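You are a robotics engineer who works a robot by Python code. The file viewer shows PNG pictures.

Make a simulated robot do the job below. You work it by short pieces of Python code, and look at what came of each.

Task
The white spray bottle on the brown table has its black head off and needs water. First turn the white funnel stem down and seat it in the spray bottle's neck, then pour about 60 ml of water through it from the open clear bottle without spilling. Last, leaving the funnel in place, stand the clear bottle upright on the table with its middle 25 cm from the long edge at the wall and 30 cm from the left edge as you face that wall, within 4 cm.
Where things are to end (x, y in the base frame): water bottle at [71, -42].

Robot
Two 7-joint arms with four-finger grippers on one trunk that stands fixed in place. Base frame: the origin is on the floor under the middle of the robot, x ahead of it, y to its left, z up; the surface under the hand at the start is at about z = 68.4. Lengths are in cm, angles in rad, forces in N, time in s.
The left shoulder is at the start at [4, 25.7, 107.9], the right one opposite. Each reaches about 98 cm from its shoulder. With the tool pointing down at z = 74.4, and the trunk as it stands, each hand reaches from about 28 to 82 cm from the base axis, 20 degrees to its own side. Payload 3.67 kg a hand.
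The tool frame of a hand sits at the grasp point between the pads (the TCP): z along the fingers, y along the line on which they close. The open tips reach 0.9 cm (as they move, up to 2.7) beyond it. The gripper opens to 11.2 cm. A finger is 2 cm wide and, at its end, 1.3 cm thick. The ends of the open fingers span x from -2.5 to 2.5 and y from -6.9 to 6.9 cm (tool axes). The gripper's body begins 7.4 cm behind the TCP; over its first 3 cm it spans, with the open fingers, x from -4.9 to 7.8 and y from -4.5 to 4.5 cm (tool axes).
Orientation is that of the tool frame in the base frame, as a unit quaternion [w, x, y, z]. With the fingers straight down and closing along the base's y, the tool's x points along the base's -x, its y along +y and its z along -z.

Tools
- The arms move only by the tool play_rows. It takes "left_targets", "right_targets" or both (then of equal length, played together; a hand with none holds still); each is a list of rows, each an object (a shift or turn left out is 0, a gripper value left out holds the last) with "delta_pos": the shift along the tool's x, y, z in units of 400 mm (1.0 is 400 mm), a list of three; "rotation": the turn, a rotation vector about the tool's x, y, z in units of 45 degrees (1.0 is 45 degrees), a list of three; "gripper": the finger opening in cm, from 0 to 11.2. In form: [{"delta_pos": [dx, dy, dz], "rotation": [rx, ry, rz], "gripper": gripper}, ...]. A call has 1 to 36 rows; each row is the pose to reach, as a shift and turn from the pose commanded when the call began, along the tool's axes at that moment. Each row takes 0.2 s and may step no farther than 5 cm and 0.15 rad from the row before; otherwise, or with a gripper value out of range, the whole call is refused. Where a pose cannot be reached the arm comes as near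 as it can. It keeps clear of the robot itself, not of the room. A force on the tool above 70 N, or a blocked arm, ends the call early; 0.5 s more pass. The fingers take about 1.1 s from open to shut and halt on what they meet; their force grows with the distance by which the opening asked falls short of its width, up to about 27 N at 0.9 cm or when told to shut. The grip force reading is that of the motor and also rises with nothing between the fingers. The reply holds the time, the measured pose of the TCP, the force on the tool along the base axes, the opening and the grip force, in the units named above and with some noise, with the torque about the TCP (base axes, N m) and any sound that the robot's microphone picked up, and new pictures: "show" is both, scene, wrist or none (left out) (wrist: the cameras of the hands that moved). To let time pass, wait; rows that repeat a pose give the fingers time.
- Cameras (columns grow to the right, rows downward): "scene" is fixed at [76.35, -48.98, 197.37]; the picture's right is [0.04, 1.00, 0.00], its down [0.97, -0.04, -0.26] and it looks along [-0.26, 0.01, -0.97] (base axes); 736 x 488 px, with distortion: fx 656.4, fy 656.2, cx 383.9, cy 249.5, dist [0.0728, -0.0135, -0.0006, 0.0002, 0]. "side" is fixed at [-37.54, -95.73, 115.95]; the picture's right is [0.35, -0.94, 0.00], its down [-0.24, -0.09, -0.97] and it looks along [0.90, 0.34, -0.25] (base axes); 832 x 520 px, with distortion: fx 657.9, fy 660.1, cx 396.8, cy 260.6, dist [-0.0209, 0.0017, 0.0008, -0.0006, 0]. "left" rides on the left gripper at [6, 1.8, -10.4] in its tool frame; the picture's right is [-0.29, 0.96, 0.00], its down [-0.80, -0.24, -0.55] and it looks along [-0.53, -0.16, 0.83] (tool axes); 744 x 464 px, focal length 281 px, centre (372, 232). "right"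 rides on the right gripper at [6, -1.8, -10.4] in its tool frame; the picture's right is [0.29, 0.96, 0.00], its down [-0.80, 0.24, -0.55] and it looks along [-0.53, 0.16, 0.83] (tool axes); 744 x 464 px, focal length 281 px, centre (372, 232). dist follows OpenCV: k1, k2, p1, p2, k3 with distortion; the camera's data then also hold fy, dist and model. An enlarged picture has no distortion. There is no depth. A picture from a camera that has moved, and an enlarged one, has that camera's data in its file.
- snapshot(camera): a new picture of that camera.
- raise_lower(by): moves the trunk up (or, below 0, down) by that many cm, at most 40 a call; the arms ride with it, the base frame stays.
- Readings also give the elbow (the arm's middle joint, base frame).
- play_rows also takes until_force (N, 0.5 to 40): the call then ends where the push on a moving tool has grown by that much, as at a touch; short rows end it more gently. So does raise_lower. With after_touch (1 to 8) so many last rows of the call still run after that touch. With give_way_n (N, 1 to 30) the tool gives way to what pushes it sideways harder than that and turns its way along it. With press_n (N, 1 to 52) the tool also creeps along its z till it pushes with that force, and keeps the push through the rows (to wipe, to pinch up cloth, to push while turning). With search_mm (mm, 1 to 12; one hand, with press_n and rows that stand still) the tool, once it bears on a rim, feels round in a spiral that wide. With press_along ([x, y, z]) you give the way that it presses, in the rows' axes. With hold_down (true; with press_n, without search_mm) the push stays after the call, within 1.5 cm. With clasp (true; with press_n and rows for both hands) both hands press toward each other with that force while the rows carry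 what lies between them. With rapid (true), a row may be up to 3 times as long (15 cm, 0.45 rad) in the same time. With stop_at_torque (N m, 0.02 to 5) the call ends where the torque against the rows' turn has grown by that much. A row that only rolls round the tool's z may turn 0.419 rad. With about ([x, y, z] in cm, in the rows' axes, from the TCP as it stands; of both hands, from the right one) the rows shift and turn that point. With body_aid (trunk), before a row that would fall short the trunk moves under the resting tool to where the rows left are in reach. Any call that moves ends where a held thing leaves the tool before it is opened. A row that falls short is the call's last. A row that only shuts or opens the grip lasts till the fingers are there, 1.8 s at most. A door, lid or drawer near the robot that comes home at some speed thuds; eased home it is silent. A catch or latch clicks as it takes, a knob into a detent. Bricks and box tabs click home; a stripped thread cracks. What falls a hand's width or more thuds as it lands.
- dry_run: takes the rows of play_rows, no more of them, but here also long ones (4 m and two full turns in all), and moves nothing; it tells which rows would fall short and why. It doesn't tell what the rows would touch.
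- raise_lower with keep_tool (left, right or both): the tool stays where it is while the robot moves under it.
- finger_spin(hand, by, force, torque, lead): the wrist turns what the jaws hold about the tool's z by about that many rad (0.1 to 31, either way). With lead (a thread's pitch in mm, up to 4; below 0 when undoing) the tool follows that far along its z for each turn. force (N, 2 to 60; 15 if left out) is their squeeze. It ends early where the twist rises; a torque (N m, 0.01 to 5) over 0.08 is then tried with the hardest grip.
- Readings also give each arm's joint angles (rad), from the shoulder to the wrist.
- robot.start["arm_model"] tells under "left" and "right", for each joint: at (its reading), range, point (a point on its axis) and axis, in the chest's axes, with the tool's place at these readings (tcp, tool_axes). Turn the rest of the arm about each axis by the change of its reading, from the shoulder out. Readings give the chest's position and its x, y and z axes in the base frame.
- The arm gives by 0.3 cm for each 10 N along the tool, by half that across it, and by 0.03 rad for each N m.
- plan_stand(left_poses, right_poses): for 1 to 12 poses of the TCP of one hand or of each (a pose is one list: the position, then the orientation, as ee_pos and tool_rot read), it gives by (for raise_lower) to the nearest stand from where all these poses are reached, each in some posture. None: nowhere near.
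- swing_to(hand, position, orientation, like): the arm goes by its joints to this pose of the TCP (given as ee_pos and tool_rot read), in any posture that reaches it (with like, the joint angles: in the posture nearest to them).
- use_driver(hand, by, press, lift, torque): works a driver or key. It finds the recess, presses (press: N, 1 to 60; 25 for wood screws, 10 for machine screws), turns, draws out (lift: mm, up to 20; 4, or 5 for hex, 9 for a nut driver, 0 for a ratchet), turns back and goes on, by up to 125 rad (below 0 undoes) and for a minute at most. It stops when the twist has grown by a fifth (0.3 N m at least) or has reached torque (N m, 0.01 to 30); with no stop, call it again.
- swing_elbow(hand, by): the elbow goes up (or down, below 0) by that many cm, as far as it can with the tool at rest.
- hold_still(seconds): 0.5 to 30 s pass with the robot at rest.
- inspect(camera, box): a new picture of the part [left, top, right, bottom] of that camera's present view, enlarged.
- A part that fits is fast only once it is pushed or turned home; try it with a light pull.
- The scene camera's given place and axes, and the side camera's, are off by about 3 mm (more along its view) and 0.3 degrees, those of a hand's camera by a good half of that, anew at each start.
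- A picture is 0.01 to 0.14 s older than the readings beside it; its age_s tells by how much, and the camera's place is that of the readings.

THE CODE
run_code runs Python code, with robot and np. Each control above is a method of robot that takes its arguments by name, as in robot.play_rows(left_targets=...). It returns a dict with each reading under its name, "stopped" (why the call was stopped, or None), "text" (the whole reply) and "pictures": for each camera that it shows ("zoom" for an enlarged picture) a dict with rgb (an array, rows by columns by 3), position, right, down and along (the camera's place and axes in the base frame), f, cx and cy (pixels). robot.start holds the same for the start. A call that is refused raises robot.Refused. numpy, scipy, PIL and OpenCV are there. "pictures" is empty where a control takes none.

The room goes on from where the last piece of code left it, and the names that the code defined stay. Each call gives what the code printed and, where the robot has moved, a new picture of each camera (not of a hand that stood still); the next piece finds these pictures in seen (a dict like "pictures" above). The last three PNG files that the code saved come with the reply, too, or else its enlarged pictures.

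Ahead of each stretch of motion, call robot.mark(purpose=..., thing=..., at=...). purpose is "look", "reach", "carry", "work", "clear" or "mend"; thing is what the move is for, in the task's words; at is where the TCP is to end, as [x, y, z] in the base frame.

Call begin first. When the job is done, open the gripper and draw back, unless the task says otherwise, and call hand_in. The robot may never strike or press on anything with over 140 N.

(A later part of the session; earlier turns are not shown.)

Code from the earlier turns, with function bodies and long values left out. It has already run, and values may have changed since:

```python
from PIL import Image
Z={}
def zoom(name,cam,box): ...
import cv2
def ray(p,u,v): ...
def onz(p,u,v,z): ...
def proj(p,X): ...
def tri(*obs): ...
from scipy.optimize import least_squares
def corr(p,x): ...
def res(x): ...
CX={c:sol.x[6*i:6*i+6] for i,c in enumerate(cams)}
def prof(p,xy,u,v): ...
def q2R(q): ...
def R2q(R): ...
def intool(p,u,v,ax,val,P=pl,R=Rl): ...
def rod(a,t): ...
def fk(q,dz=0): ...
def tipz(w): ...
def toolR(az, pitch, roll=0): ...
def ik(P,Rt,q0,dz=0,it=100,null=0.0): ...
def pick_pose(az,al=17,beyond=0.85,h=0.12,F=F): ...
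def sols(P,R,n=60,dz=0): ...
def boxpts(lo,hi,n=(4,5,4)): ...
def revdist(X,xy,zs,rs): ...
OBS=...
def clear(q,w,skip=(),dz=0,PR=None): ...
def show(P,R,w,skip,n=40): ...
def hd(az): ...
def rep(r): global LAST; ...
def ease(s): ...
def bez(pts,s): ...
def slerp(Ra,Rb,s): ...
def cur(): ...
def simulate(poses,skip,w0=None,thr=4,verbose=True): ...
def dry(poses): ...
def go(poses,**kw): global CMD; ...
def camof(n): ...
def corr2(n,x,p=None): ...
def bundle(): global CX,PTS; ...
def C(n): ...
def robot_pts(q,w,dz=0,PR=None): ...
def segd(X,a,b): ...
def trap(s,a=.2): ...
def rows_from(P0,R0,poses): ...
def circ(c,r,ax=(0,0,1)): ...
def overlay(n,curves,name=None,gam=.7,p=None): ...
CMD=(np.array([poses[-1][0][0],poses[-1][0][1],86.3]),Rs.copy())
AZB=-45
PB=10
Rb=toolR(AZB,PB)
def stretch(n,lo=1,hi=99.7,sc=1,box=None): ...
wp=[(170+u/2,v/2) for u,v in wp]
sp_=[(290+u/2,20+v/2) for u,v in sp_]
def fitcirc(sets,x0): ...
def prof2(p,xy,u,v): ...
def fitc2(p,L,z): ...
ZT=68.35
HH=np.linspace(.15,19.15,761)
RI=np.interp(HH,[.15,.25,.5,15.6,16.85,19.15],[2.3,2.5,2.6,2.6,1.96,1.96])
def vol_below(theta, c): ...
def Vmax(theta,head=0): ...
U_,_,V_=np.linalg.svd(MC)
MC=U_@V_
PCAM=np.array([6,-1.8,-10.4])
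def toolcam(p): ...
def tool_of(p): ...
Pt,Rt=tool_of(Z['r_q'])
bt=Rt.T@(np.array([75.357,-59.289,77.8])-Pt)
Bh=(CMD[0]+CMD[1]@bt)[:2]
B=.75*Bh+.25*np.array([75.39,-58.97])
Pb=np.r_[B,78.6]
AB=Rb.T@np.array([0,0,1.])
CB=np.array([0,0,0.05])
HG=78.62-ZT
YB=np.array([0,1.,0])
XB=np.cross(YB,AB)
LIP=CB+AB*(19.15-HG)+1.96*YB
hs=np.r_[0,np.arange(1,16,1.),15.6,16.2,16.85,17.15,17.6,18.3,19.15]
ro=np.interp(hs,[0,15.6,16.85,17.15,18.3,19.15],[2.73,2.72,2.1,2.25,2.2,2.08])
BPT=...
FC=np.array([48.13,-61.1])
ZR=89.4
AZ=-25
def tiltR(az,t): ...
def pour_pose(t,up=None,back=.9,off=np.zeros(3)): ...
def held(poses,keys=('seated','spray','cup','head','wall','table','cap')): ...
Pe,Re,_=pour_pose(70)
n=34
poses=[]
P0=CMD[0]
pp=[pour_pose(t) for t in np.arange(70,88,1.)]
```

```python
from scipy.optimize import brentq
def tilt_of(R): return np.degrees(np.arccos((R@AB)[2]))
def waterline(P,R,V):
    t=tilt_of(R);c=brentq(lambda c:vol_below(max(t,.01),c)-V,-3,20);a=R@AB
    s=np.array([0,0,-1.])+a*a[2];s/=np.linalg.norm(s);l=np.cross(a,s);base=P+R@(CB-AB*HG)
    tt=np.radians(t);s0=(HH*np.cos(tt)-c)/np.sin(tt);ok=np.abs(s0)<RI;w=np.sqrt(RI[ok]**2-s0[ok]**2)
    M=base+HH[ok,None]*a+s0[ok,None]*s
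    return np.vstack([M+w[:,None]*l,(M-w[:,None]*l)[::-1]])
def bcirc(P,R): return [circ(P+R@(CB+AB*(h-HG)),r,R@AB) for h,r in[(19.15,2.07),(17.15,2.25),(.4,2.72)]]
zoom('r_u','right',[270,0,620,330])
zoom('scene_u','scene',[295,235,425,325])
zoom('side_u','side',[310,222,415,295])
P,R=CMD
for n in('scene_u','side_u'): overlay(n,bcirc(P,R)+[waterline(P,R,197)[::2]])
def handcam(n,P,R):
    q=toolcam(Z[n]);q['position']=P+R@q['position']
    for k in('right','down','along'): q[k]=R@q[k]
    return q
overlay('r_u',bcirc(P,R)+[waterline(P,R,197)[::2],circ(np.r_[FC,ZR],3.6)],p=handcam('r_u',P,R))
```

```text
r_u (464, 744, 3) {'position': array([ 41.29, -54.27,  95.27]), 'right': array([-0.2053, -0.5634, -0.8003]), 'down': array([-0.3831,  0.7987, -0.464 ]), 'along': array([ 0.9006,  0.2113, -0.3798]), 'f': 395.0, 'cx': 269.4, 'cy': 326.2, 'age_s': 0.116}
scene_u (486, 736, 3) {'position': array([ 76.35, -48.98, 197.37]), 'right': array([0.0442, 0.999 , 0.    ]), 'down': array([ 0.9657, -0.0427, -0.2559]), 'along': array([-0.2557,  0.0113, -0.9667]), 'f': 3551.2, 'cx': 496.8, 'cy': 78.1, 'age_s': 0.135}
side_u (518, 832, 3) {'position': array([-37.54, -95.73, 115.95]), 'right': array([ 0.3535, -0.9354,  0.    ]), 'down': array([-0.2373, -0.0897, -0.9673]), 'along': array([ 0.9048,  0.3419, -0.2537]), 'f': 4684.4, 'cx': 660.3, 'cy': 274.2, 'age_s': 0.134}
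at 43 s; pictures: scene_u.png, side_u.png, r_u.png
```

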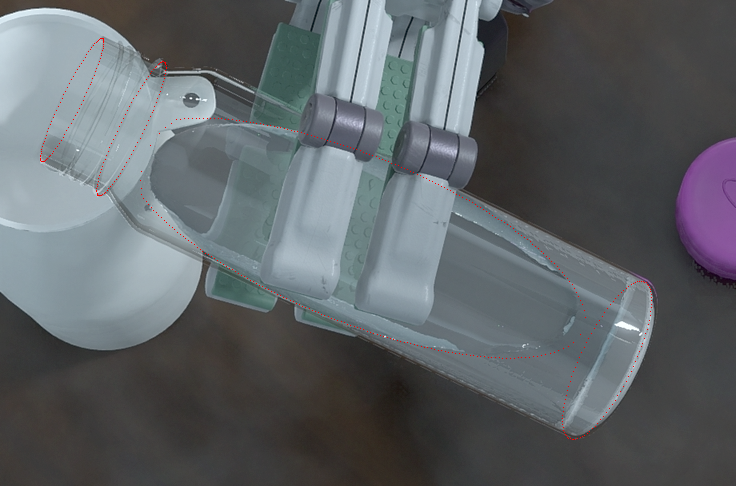

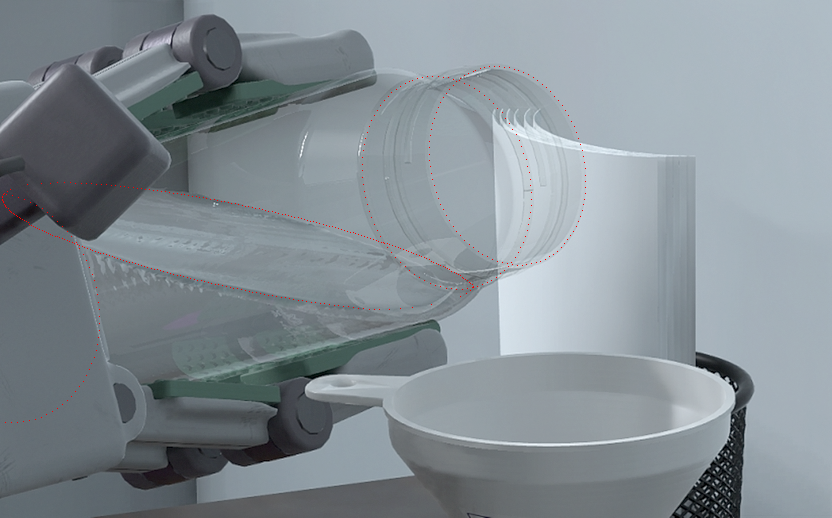

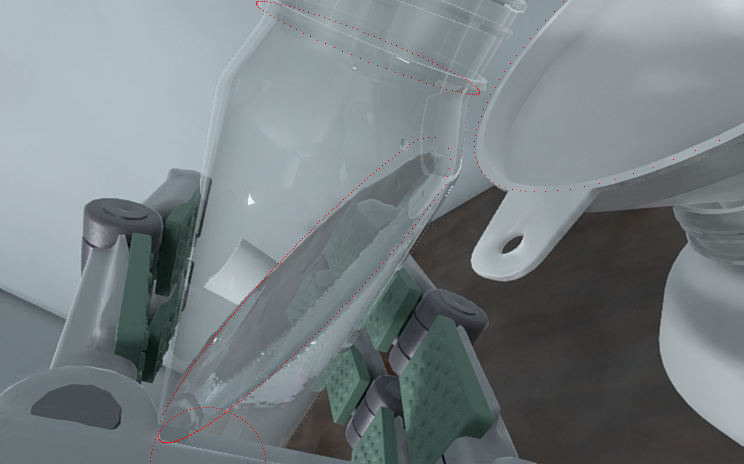

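```python
import time
from scipy.ndimage import map_coordinates,gaussian_filter
BOX=[300,40,540,290]
HS=np.linspace(8,15,36)
def edge_table(P,R,p,Vs):
    q=toolcam(p);t=tilt_of(R);tt=np.radians(t)
    cs_=np.linspace(-1.5,5,40);cs_=np.interp(Vs,[vol_below(t,c) for c in cs_],cs_)
    dn=R.T@np.array([0,0,-1.]);s=dn-AB*(dn@AB);s/=np.linalg.norm(s);l=np.cross(AB,s)
    if l[2]<0: l=-l
    s0=np.clip((HS[None]*np.cos(tt)-cs_[:,None])/np.sin(tt),-2.59,2.59);w=np.sqrt(2.6**2-s0**2)
    M=(CB-AB*HG)+HS[None,:,None]*AB+s0[...,None]*s
    return [proj(q,(M+sg*w[...,None]*l).reshape(-1,3)).reshape(len(Vs),-1,2) for sg in(1,-1)]
VS=np.arange(90,235,1.)
def estV(p,R,full=False):
    far,near=edge_table(None,R,p,VS)
    g=cv2.GaussianBlur(p['rgb'][...,2].astype(np.float32),(0,0),1.2)
    I=map_coordinates(g,[far[...,1],far[...,0]],order=1,mode='nearest')
    d=np.clip(I[6:]-I[:-6],-20,20).mean(1);i=int(np.argmax(d))
    return (VS[i+3],round(float(d[i]),1),d,I) if full else (VS[i+3],round(float(d[i]),1))
for k in range(3):
    r=robot.inspect(camera='right',box=BOX);p=r['pictures']['zoom'];t0=time.time();v,sc_,d,I=estV(p,CMD[1],True);print(r.get('t'),v,sc_,round(time.time()-t0,3),round(tilt_of(tool_of(p)[1]),2))
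print(d.round(0));print(r['text'][:300])
Image.fromarray(p['rgb']).save('live.png');Image.fromarray(cv2.resize(np.clip(I*1.6,0,255).astype(np.uint8),None,fx=10,fy=3)).save('I.png')
```

```text
None 193.0 14.4 0.013 69.73
None 193.0 14.0 0.005 69.73
None 193.0 14.3 0.008 69.73
[-1. -2. -2. -2. -2. -2. -1. -1. -1. -1. -0. -0.  0.  1.  0.  0. -0.  0.
 -0. -1. -1. -1. -1. -1. -1. -0. -1. -1. -1. -1. -1. -1. -2. -2. -2. -1.
 -2. -1. -1. -1. -1. -1. -1. -1. -1. -1. -1. -0.  0.  0.  0.  0. -0.  0.
  1.  0.  0.  0. -0. -0. -0. -1. -1. -1. -0. -1. -1. -1. -1. -2. -2. -3.
 -3. -2. -2. -2. -1. -0.  0.  0.  1.  1.  1.  1.  1.  1.  1.  1.  2.  2.
  1.  2.  3.  6.  9. 11. 11. 12. 13. 13. 14. 14. 12. 10.  7.  6.  6.  6.
  6.  6.  6.  5.  5.  4.  4.  3.  3.  2.  2.  2.  2.  2.  2.  2.  2.  2.
  2.  2.  2.  2.  2.  1.  1.  1.  1.  1.  1.  1.  1.]
1.86 times; it has an f, cx and cy of its own
at 43 s; pictures: live.png, I.png
```

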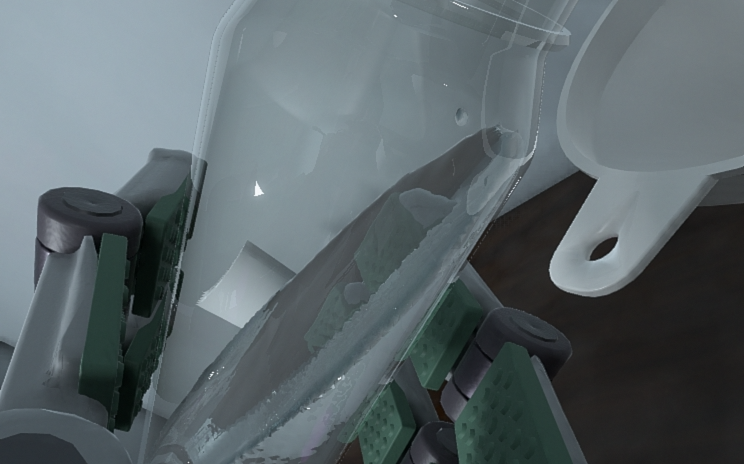

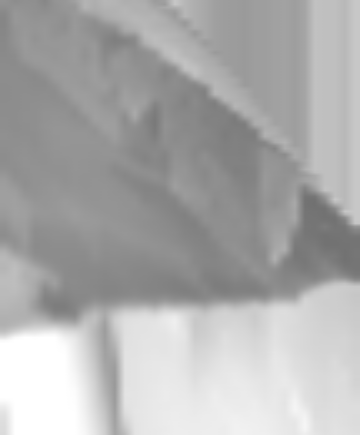

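```python
robot.mark(purpose='work',thing='water from the clear bottle',at=[float(v) for v in pour_pose(82.3)[0].round(1)])
def tiltrows(ts):
    global CMD,LAST
    ps=[pour_pose(t) for t in ts]
    r=robot.play_rows(right_targets=rows_from(*CMD,ps));LAST=r;CMD=(ps[-1][0],ps[-1][1])
    if r['stopped']: print(r['stopped']);CMD=cur()
    return r
FRM=[];LOG=[]
T=82.2
try:
    r=tiltrows([70.5,71.7,73.3,75,76.6,78,79.2,80.3,81.2,81.9,T]);t0=r['t']
    for k in range(20):
        p=robot.inspect(camera='right',box=BOX)['pictures']['zoom'];v,sc_=estV(p,CMD[1]);t=LAST['t']
        LOG.append((t,T,v,sc_,round(tilt_of(cur()[1]),2)));FRM.append([p,None,CMD])
        rate=(LOG[-2][2]-v)/max(t-LOG[-2][0],.2) if k else (193-v)/1.0
        if v-np.clip(rate,0,15)*.55<=134 or sc_<3 or t-t0>7: break
        if k in(0,2,5): FRM[-1][1]=robot.inspect(camera='side',box=[325,225,425,310])['pictures']['zoom']
        tracking=k>=1 and v<185 and all(b[2]<=a[2]+3 for a,b in zip(LOG[:-1],LOG[1:]))
        if tracking and rate<7 and v>140 and T<84.2 and (k<3 or LOG[-4][2]-v>=2): T+=.4
        elif k>=3 and LOG[-4][2]-v<2: break
        tiltrows([T])
finally:
    r=tiltrows([T-1.5,T-4,T-6.5,74,72.8,72.3]);rep(r)
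for l in LOG: print(l)
for k in range(3):
    time.sleep(.3);p=robot.inspect(camera='right',box=BOX)['pictures']['zoom'];print(estV(p,CMD[1]))
def sheet(ims,name,cols=3,sc=.5):
    ims=[cv2.resize(i,None,fx=sc,fy=sc,interpolation=cv2.INTER_AREA) for i in ims]
    while len(ims)%cols: ims.append(ims[0]*0)
    Image.fromarray(np.vstack([np.hstack(ims[i:i+cols]) for i in range(0,len(ims),cols)])).save(name)
sheet([f[0]['rgb'] for f in FRM]+[p['rgb']],'hand_seq.png')
sf=[f[1]['rgb'] for f in FRM if f[1] is not None]
if sf: sheet(sf,'side_seq.png',cols=2,sc=.8)
```

```text
{'t': 55.5, 'stopped': None, 'right_ee_pos': [52.34, -52.08, 90.85], 'right_tool_rot': [-0.331, 0.522, -0.505, 0.603], 'right_wrist_force': [0.5, 0.9, -1.4], 'right_torque': [-0.07, 0.03, 0.01], 'right_gripper_width': 5.36, 'right_gripper_force': 20.3, 'right_joint angles': [1.117, 1.855, -1.63, 2.299, -0.62, -0.833, 0.271], 'right_elbow': [-2.41, -60.04, 110.67], 'chest position': [0.33, -0.19, 107.62]}
{"right joints allow a turn about the tool's z of": [3.491, -3.491], 'trunk travel left (down, up)': [-19.7, 31.7]}
(45.4, 82.2, np.float64(181.0), 19.6, np.float64(81.99))
(46.7, 82.2, np.float64(168.0), 18.8, np.float64(81.99))
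(47.6, 82.2, np.float64(160.0), 18.1, np.float64(81.99))
(48.8, 82.2, np.float64(156.0), 18.8, np.float64(81.99))
(49.8, 82.60000000000001, np.float64(154.0), 16.5, np.float64(82.53))
(50.9, 83.00000000000001, np.float64(149.0), 20.0, np.float64(83.11))
(52.4, 83.40000000000002, np.float64(139.0), 19.4, np.float64(83.62))
(53.2, 83.40000000000002, np.float64(132.0), 18.9, np.float64(83.62))
(np.float64(141.0), 18.5)
(np.float64(141.0), 18.6)
(np.float64(141.0), 18.6)
at 56 s; pictures: scene, side, hand_seq.png, side_seq.png
```

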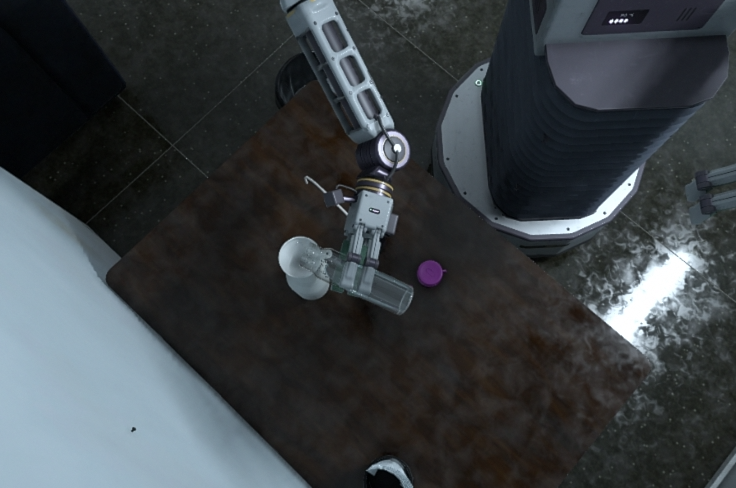

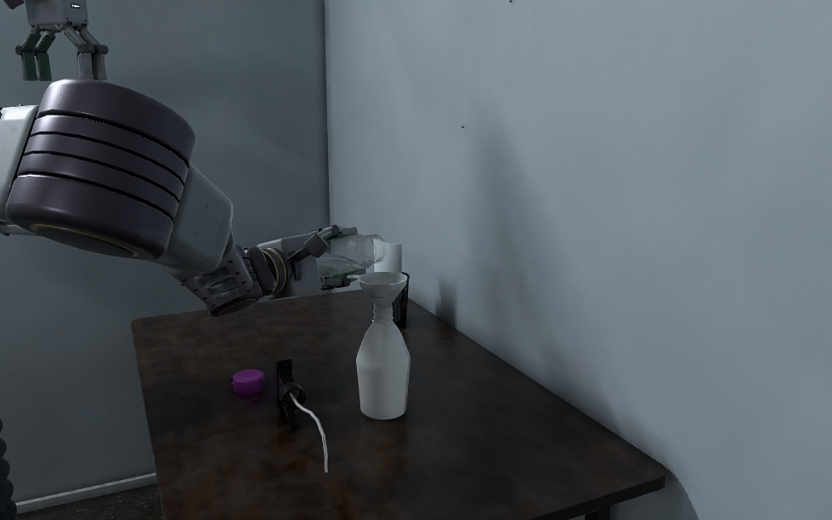

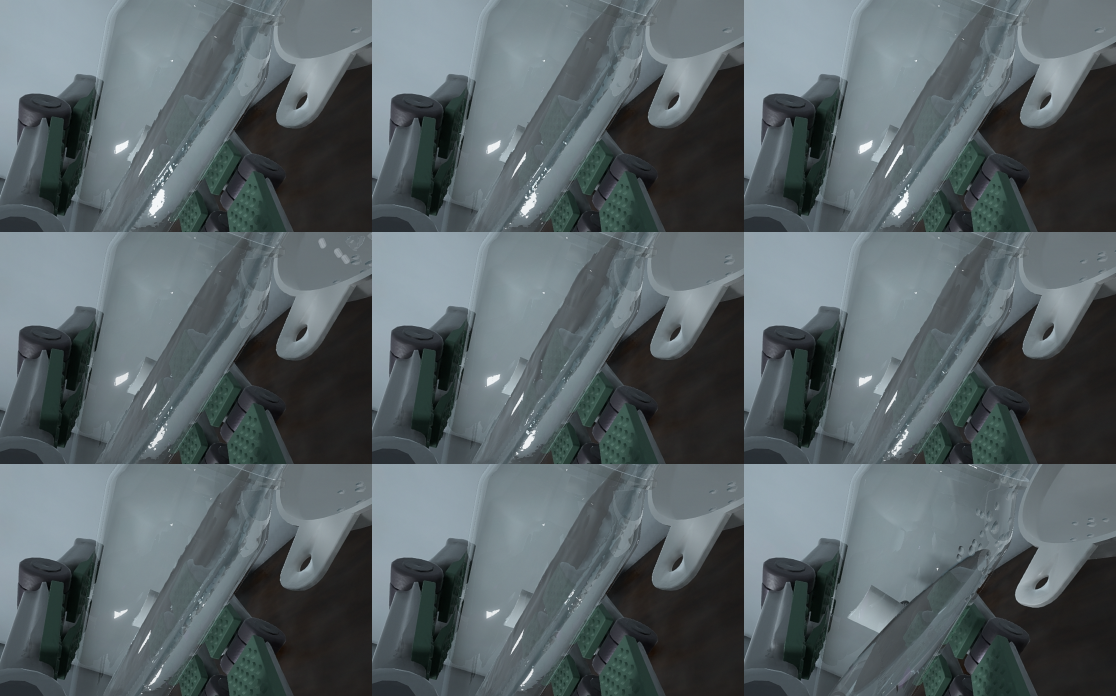

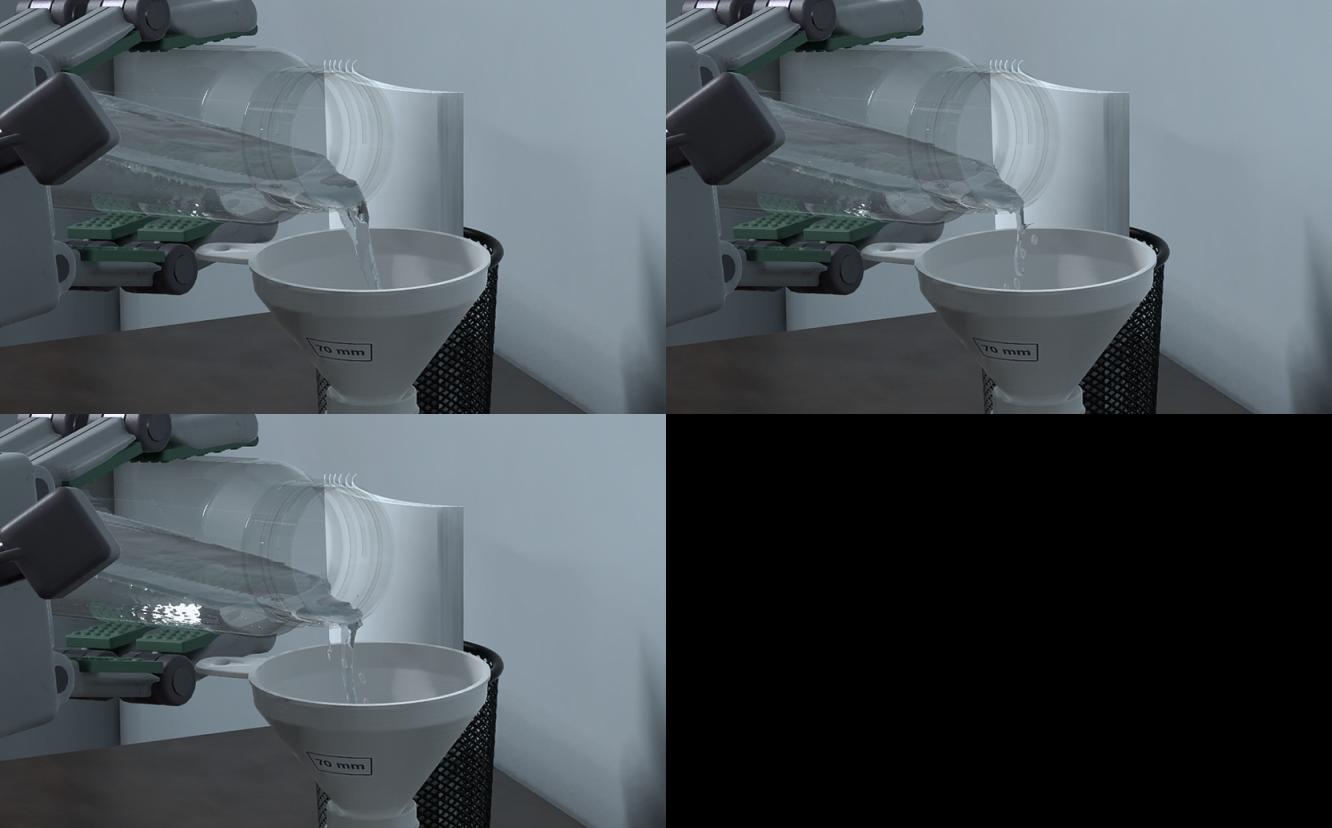

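```python
time.sleep(1.0)
zoom('r_v','right',[270,60,560,330])
zoom('scene_v','scene',[295,235,425,325])
zoom('side_v','side',[310,222,415,295])
zoom('l_v','left',[0,170,110,260])
P,R=CMD;print(tilt_of(R),tilt_of(cur()[1]),tilt_of(tool_of(Z['r_v'])[1]))
v,sc_,d,I=estV(Z['r_v'],R,True);print(v,sc_)
for n in('scene_v','side_v','l_v'): overlay(n,bcirc(P,R)+[waterline(P,R,137)[::2]])
overlay('r_v',bcirc(P,R)+[waterline(P,R,137)[::2]],p=handcam('r_v',P,R))
a=[np.array(Image.open(n+'.png')) for n in('r_v','l_v')];b=[Z[n]['rgb'] for n in('r_v','l_v')]
Image.fromarray(np.vstack([np.hstack(a),np.hstack([np.clip(i*1.5,0,255).astype(np.uint8) for i in b])])).save('l_v.png')
for n in('scene_v','side_v'): overlay(n,bcirc(P,R)+[waterline(P,R,137)[::2]])
```

```text
r_v (464, 744, 3) {'position': array([ 41.09, -54.55,  95.02]), 'right': array([-0.1912, -0.5268, -0.8283]), 'down': array([-0.3771,  0.8185, -0.4335]), 'along': array([ 0.9062,  0.2295, -0.3551]), 'f': 482.8, 'cx': 298.1, 'cy': 295.6, 'age_s': 0.129}
scene_v (486, 736, 3) {'position': array([ 76.35, -48.98, 197.37]), 'right': array([0.0442, 0.999 , 0.    ]), 'down': array([ 0.9657, -0.0427, -0.2559]), 'along': array([-0.2557,  0.0113, -0.9667]), 'f': 3551.2, 'cx': 496.8, 'cy': 78.1, 'age_s': 0.115}
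side_v (518, 832, 3) {'position': array([-37.54, -95.73, 115.95]), 'right': array([ 0.3535, -0.9354,  0.    ]), 'down': array([-0.2373, -0.0897, -0.9673]), 'along': array([ 0.9048,  0.3419, -0.2537]), 'f': 4684.4, 'cx': 660.3, 'cy': 274.2, 'age_s': 0.113}
l_v (464, 744, 3) {'position': array([ 44.72,  -0.18, 128.91]), 'right': array([0.2874, 0.9578, 0.0027]), 'down': array([ 0.7976, -0.2409,  0.553 ]), 'along': array([ 0.5303, -0.1567, -0.8333]), 'f': 1448.3, 'cx': 1917.9, 'cy': 319.6, 'age_s': 0.114}
72.3 72.54425256569301 72.48100506638731
141.0 18.5
at 56 s; pictures: l_v.png, scene_v.png, side_v.png
```

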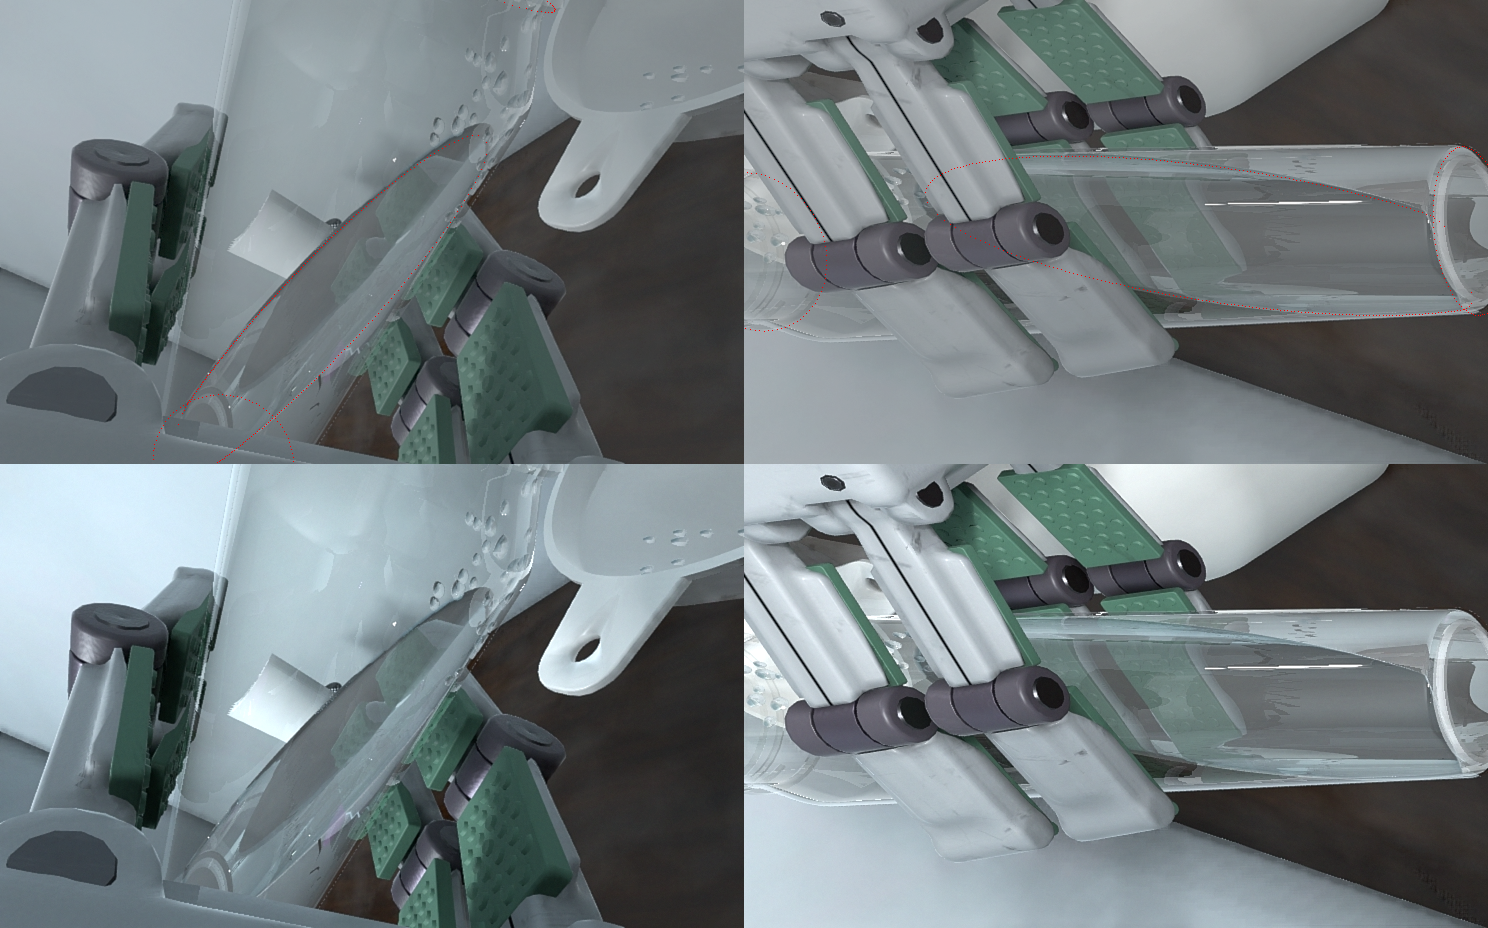

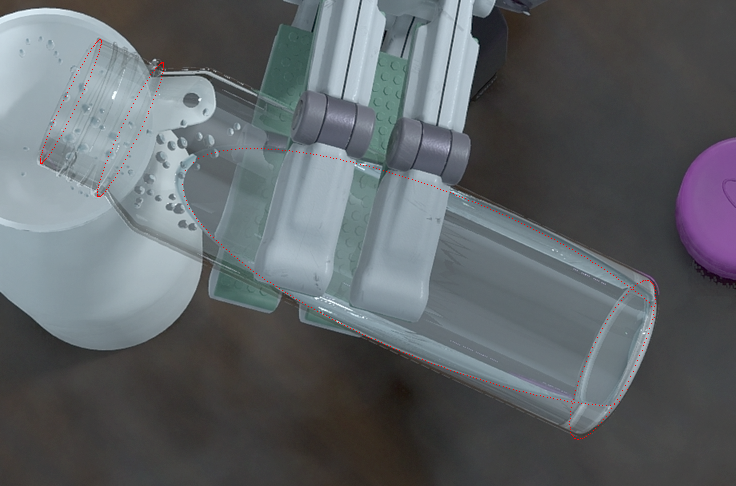

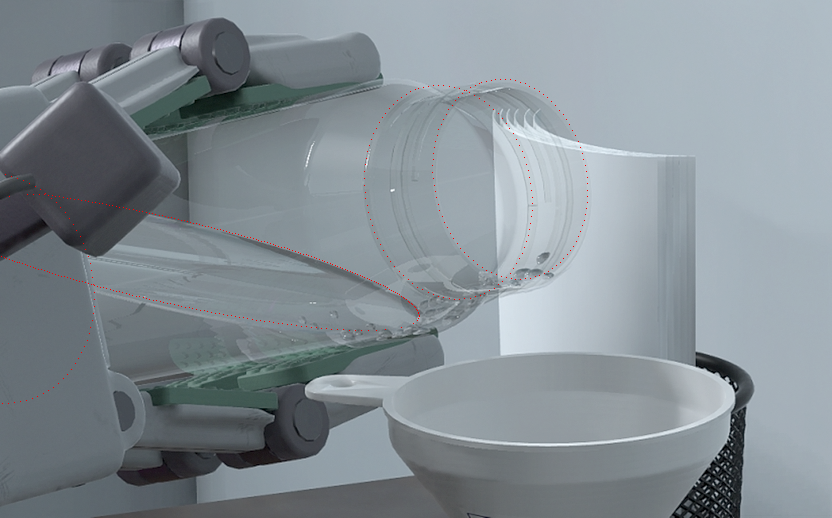

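```python
# before: upright water circle in the gripped picture, in bottle coordinates
q=handcam('r_s',np.r_[B,78.62],Rb)
L=[(229,305),(245,278),(285,268),(340,281),(380,315),(389,347),(372,378),(335,388),(290,378),(248,352)]
for z in(77.7,77.8,77.9,78.0): print(z,fitc2(q,L,z),round(vol_below(.01,z-ZT),1))
print(B)
# after: fit tilt and volume on the far edge
HS=np.linspace(4,14,50)
for t in(71.7,72,72.3,72.6,72.9,73.2): print(t,estV(Z['r_v'],tiltR(AZ,t)))
HS=np.linspace(8,15,36)
```

```text
77.7 (array([ 75.587, -59.42 ,   2.711]), np.float64(0.061)) 194.9
77.8 (array([ 75.522, -59.326,   2.679]), np.float64(0.06)) 197.0
77.9 (array([ 75.458, -59.232,   2.647]), np.float64(0.06)) 199.1
78.0 (array([ 75.394, -59.138,   2.616]), np.float64(0.059)) 201.2
[ 75.37397898 -59.11057559]
71.7 (np.float64(145.0), 18.6)
72 (np.float64(144.0), 18.9)
72.3 (np.float64(143.0), 18.7)
72.6 (np.float64(142.0), 17.1)
72.9 (np.float64(142.0), 13.5)
73.2 (np.float64(145.0), 11.8)
at 56 s; pictures: none, as the robot has not moved
```

```python
TG=np.array([70.9,-42.0]);AZE=-25
Re=toolR(AZE,PB);Pf=np.r_[TG,78.6];Pe=Pf+[0,0,1.0]
n=26;poses=[];P0=CMD[0]
for i in range(1,n+1):
    s=i/n;u=ease(np.clip(i/(n-5),0,1));sp=ease(s)
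    poses.append((bez([P0,P0+[4,6,1.5],Pe+[-1,0,11],Pe],sp),tiltR(AZ+(AZE-AZ)*u,72.3*(1-u)),None))
simulate(poses,('clear',),thr=8);held(poses)
if dry(poses):
    robot.mark(purpose='carry',thing='clear bottle',at=[float(v) for v in Pf.round(1)])
    r=go(poses)
    if r['stopped'] is None:
        go([(Pe-[0,0,d],Re,None) for d in(.3,.6,.8,.92,1.04,1.16,1.28,1.4)],until_force=2.5)
    zoom('side_x','side',[270,235,425,425])
    zoom('scene_x','scene',[355,330,475,440])
```

```text
end q [ 1.08  1.08 -1.56  1.75 -0.29 -1.13 -1.25] elbow [ 21. -55.  99.] {'table': (7.9, 'body', 25), 'spray': (5.1, 'fing', 0), 'cup': (7.8, 'fing', 25), 'cap': (7.0, 'wrist', 25), 'head': (7.4, 'fore2', 25), 'seated': (1.4, 'fing', 0)}
max step 1.62 0.09006566089146403
{'seated': (0.8, 0), 'spray': (5.6, 0), 'cup': (7.4, 24), 'head': (14.0, 0), 'wall': (22.2, 23), 'table': (1.0, 25), 'cap': (14.0, 8)}
every row is in reach
{'t': 61.3, 'stopped': None, 'right_ee_pos': [70.9, -41.98, 79.38], 'right_tool_rot': [0.139, 0.748, -0.167, 0.627], 'right_wrist_force': [0.6, 0.4, -2.2], 'right_torque': [0.0, -0.01, -0.03], 'right_gripper_width': 5.36, 'right_gripper_force': 20.4, 'right_joint angles': [1.091, 1.082, -1.562, 1.761, -0.286, -1.14, -1.25], 'right_elbow': [21.51, -55.02, 98.63], 'chest position': [0.51, -0.19, 107.56]}
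{"right joints allow a turn about the tool's z of": [5.76, -2.094], 'trunk travel left (down, up)': [-19.7, 31.7]}
err [ 0.    0.02 -0.22] [ 0.0019  0.0006 -0.0018]
{'t': 63.2, 'stopped': "stopped in row 7 (right hand): the force on the tool changed by as much as was asked; the commanded pose now lies on the row's line, as far along as the tool got", 'right_ee_pos': [70.82, -42.04, 78.61], 'right_tool_rot': [0.14, 0.748, -0.166, 0.628], 'right_wrist_force': [0.7, 0.3, -0.3], 'right_torque': [-0.06, -0.03, 0.0], 'right_gripper_width': 5.36, 'right_gripper_force': 20.2, 'right_joint angles': [1.077, 1.072, -1.566, 1.745, -0.304, -1.14, -1.234], 'right_elbow': [21.5, -55.15, 98.15], 'chest position': [0.49, -0.19, 107.56]}
{"right joints allow a turn about the tool's z of": [5.76, -2.094], 'trunk travel left (down, up)': [-19.6, 31.7], 'stopped in row 7 (right hand)': "the force on the tool changed by as much as was asked; the commanded pose now lies on the row's line, as far along as the tool got"}
err [-0.08 -0.04  0.41] [-0.0012 -0.0003 -0.0012]
side_x (518, 832, 3) {'position': array([-37.54, -95.73, 115.95]), 'right': array([ 0.3535, -0.9354,  0.    ]), 'down': array([-0.2373, -0.0897, -0.9673]), 'along': array([ 0.9048,  0.3419, -0.2537]), 'f': 1799.0, 'cx': 550.8, 'cy': 69.7, 'age_s': 0.121}
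scene_x (486, 736, 3) {'position': array([ 76.35, -48.98, 197.37]), 'right': array([0.0442, 0.999 , 0.    ]), 'down': array([ 0.9657, -0.0427, -0.2559]), 'along': array([-0.2557,  0.0113, -0.9667]), 'f': 2923.9, 'cx': 229.7, 'cy': -358.0, 'age_s': 0.122}
at 63 s; pictures: scene, right, side, side_x.png, scene_x.png
```

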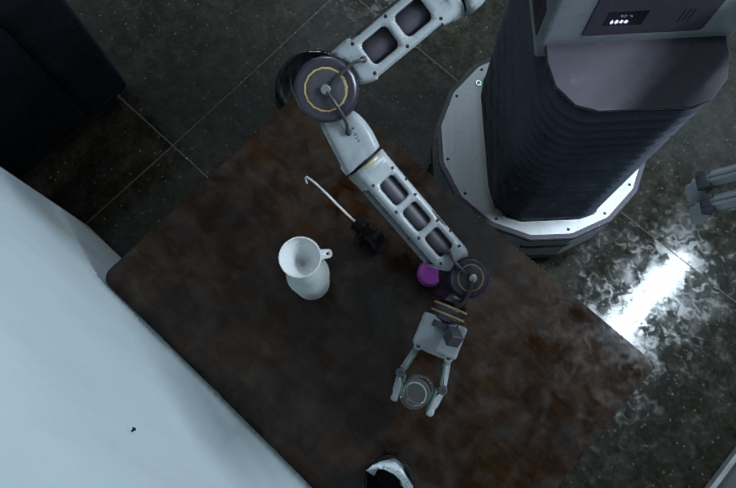

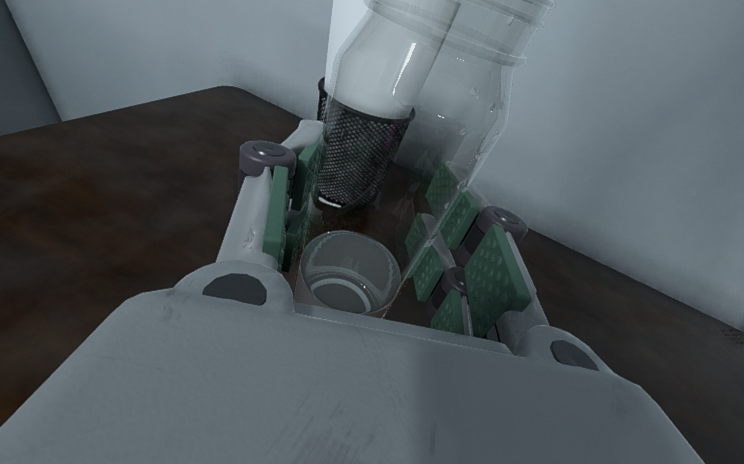

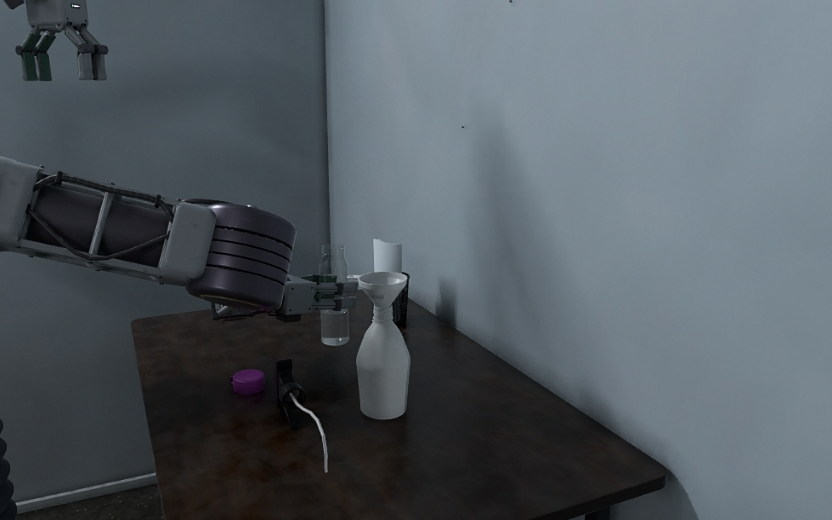

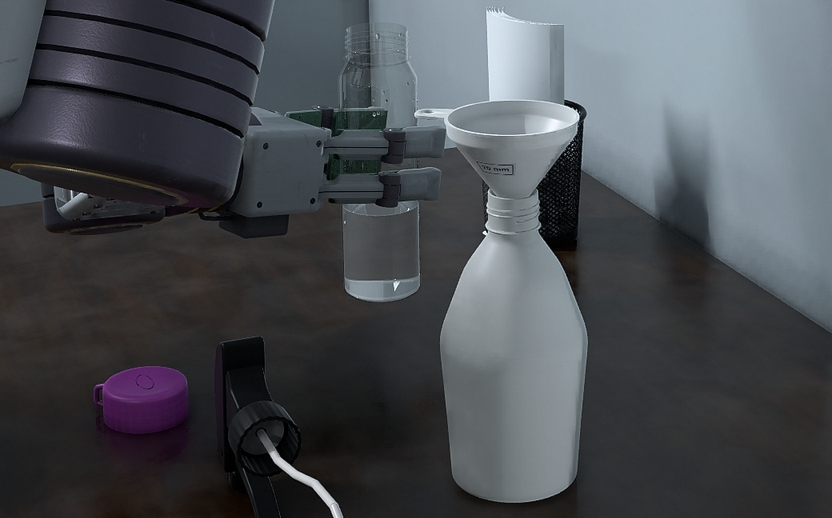

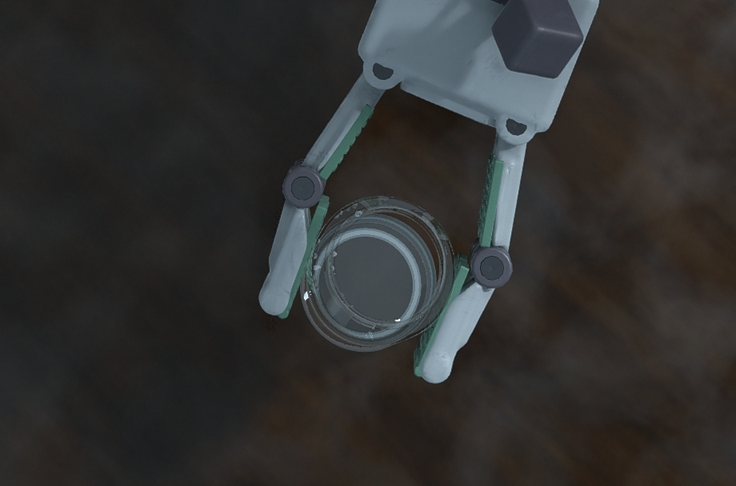

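```python
zoom('side_y','side',[308,280,363,355]);stretch('side_y',sc=2,box=[290,20,530,500])
zoom('r_y','right',[280,200,430,330]);stretch('r_y')
BF=np.array([70.88,-42.03])
q=handcam('r_y',np.r_[BF,78.62],Re)
overlay('r_y',[circ(np.r_[BF,z],2.616) for z in(77.98-60/21.5,)],p=q,name='r_y2')
```

```text
side_y (518, 832, 3) {'position': array([-37.54, -95.73, 115.95]), 'right': array([ 0.3535, -0.9354,  0.    ]), 'down': array([-0.2373, -0.0897, -0.9673]), 'along': array([ 0.9048,  0.3419, -0.2537]), 'f': 4561.8, 'cx': 840.9, 'cy': -133.9, 'age_s': 0.121}
r_y (464, 744, 3) {'position': array([ 63.21, -36.46,  86.35]), 'right': array([-0.3614, -0.8887,  0.2823]), 'down': array([-0.7201,  0.0737, -0.6901]), 'along': array([ 0.5925, -0.4525, -0.6665]), 'f': 1002.7, 'cx': 432.7, 'cy': 114.2, 'age_s': 0.103}
at 63 s; pictures: side_y.png, r_y.png, r_y2.png
```

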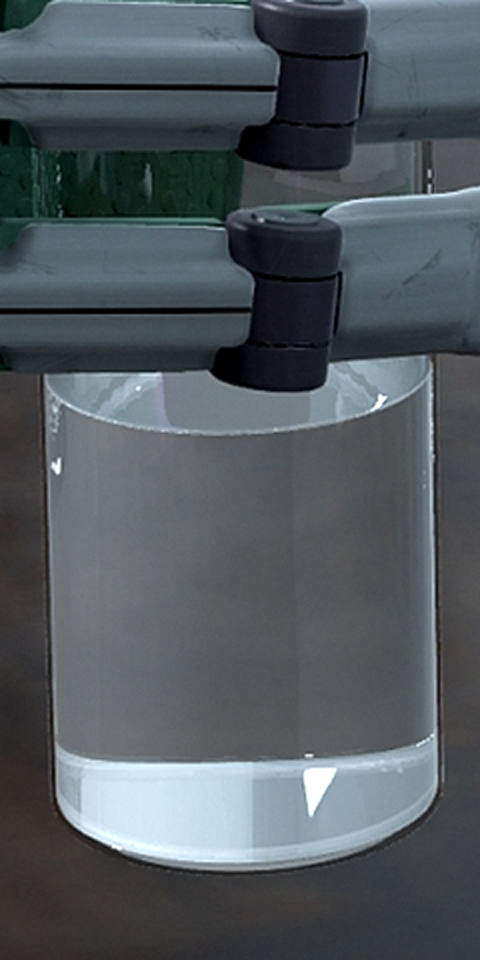

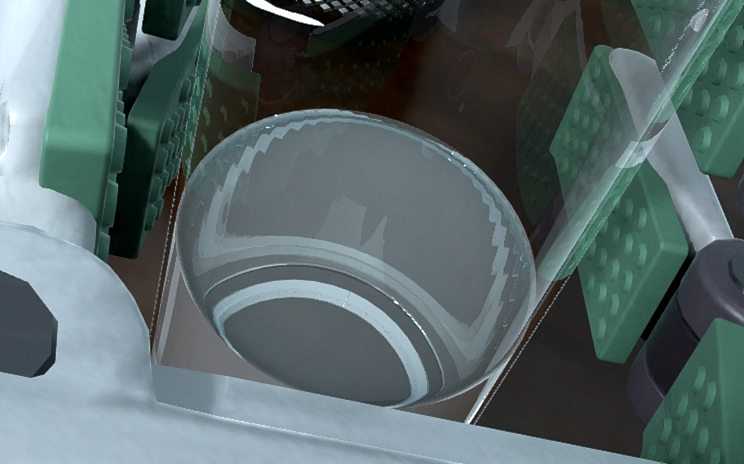

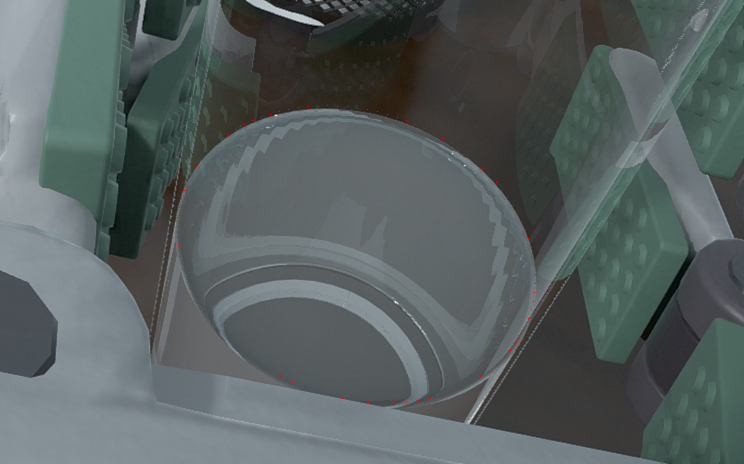

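```python
def lvl(n,xy,u,v):
    p=C(n);dv=xy-p['position'][:2];dv/=np.linalg.norm(dv);return prof2(p,xy-2.6*dv,290+u/2,20+v/2)[1]
h0=lvl('side_q',B,240,269)-lvl('side_q',B,240,924);h1=lvl('side_y',BF,243,434)-lvl('side_y',BF,250,873);print(h0,h1,(h0-h1)*np.pi*2.62**2)
CMD=(np.r_[TG,78.65],Re.copy());P0=CMD[0]
Pend=P0-12*hd(AZE)+[0,0,17]
n=11
poses=[(P0,Re,w) for w in(5.8,7.2,9.0)]+[(bez([P0,P0-11*hd(AZE)+[0,0,2],Pend],ease(s)),Re,11.2) for s in np.arange(1,n+1)/n]
B_old=B.copy();B=BF.copy()
simulate(poses[3:],(),thr=8)
if dry(poses):
    robot.mark(purpose='clear',thing='clear bottle',at=[float(v) for v in Pend.round(1)])
    go(poses)
    zoom('side_z','side',[220,225,500,480])
    zoom('scene_z','scene',[255,165,470,440])
    zoom('scene_z2','scene',[262,222,372,322])
    for n_ in('side_z','scene_z','scene_z2'): overlay(n_,[circ(np.r_[71,-42,87.5],2.07)],gam=.6)
```

```text
9.38000000000001 6.3999999999999915 64.26414286167969
end q [ 1.23  1.32 -1.44  2.3  -0.04 -1.4  -1.5 ] elbow [ 15. -59. 104.] {'table': (7.0, 'body', 0), 'clear': (2.8, 'fing', 0), 'cap': (6.2, 'wrist', 0), 'head': (6.9, 'fore2', 0)}
max step 2.96 0.0
every row is in reach
{'t': 67.1, 'stopped': None, 'right_ee_pos': [60.01, -36.93, 95.74], 'right_tool_rot': [0.139, 0.75, -0.167, 0.625], 'right_wrist_force': [0.0, 0.1, -0.8], 'right_torque': [0.01, 0.0, 0.02], 'right_gripper_width': 11.2, 'right_gripper_force': 0.1, 'right_joint angles': [1.218, 1.319, -1.422, 2.302, -0.03, -1.41, -1.511], 'right_elbow': [15.0, -59.02, 103.92], 'chest position': [0.47, -0.15, 107.55]}
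{"right joints allow a turn about the tool's z of": [5.934, -1.571], 'trunk travel left (down, up)': [-19.6, 31.7]}
err [-0.01 -0.    0.09] [ 0.0031  0.0061 -0.0016]
side_z (518, 832, 3) {'position': array([-37.54, -95.73, 115.95]), 'right': array([ 0.3535, -0.9354,  0.    ]), 'down': array([-0.2373, -0.0897, -0.9673]), 'along': array([ 0.9048,  0.3419, -0.2537]), 'f': 1338.9, 'cx': 490.9, 'cy': 72.2, 'age_s': 0.103}
scene_z (486, 736, 3) {'position': array([ 76.35, -48.98, 197.37]), 'right': array([0.0442, 0.999 , 0.    ]), 'down': array([ 0.9657, -0.0427, -0.2559]), 'along': array([-0.2557,  0.0113, -0.9667]), 'f': 1165.4, 'cx': 405.7, 'cy': 149.8, 'age_s': 0.105}
scene_z2 (486, 736, 3) {'position': array([ 76.35, -48.98, 197.37]), 'right': array([0.0442, 0.999 , 0.    ]), 'down': array([ 0.9657, -0.0427, -0.2559]), 'along': array([-0.2557,  0.0113, -0.9667]), 'f': 3194.1, 'cx': 692.9, 'cy': 133.5, 'age_s': 0.105}
at 67 s; pictures: scene, right, side, side_z.png, scene_z.png, scene_z2.png
```

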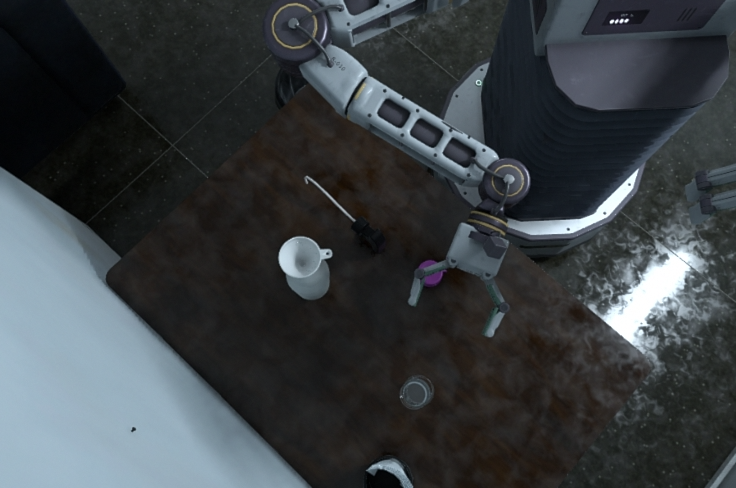

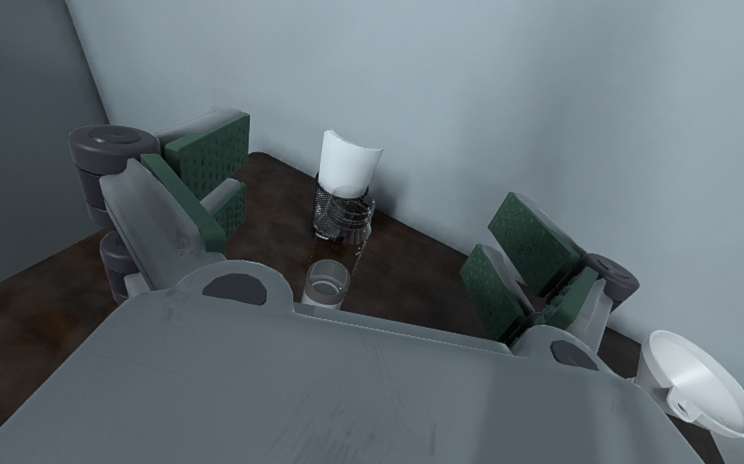

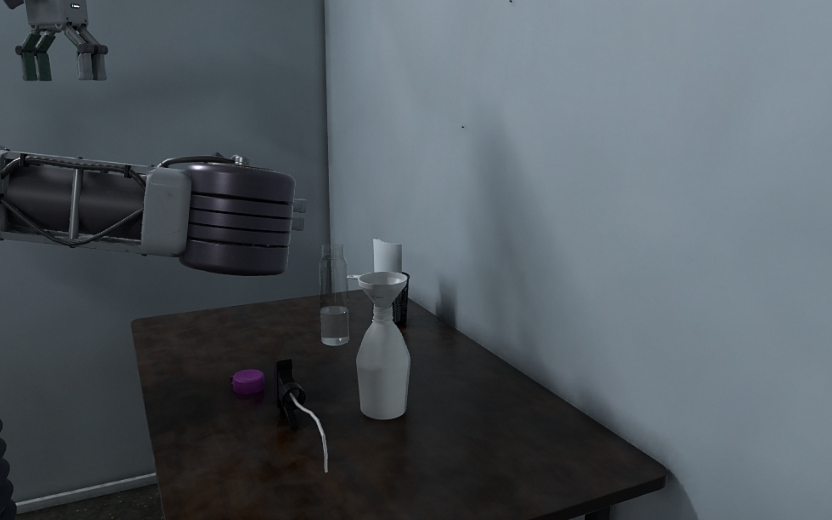

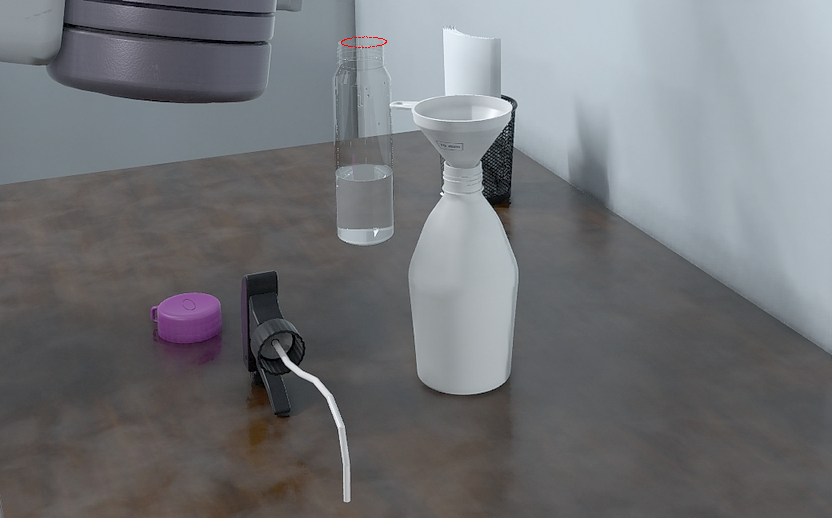

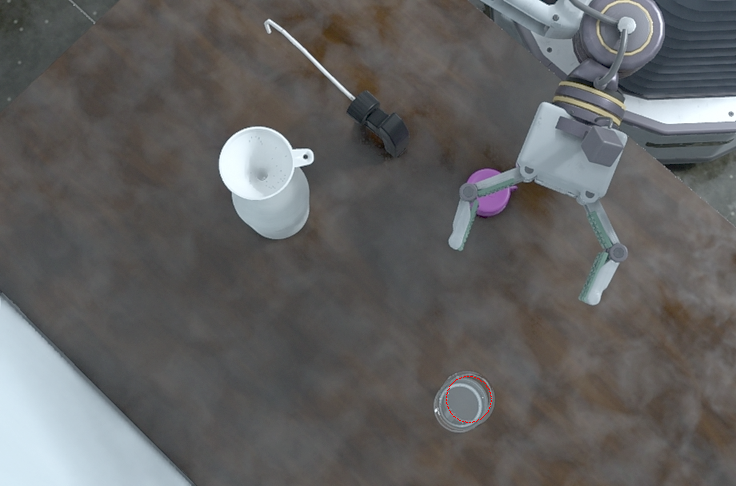

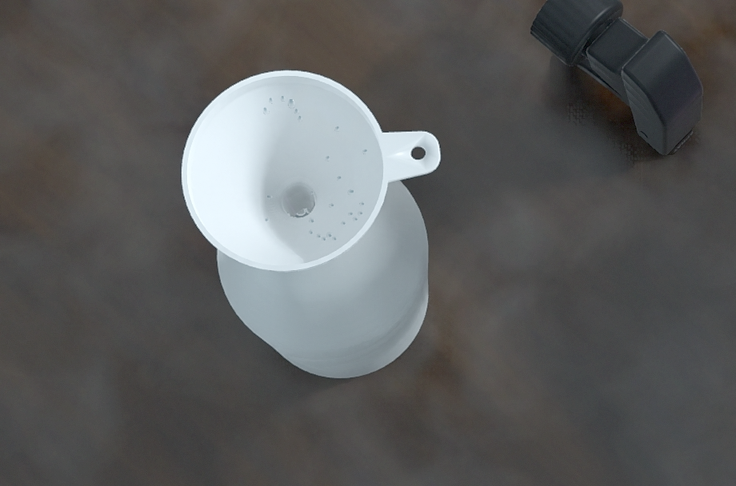

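Request:
hand_in()

```text
Handed in.
```

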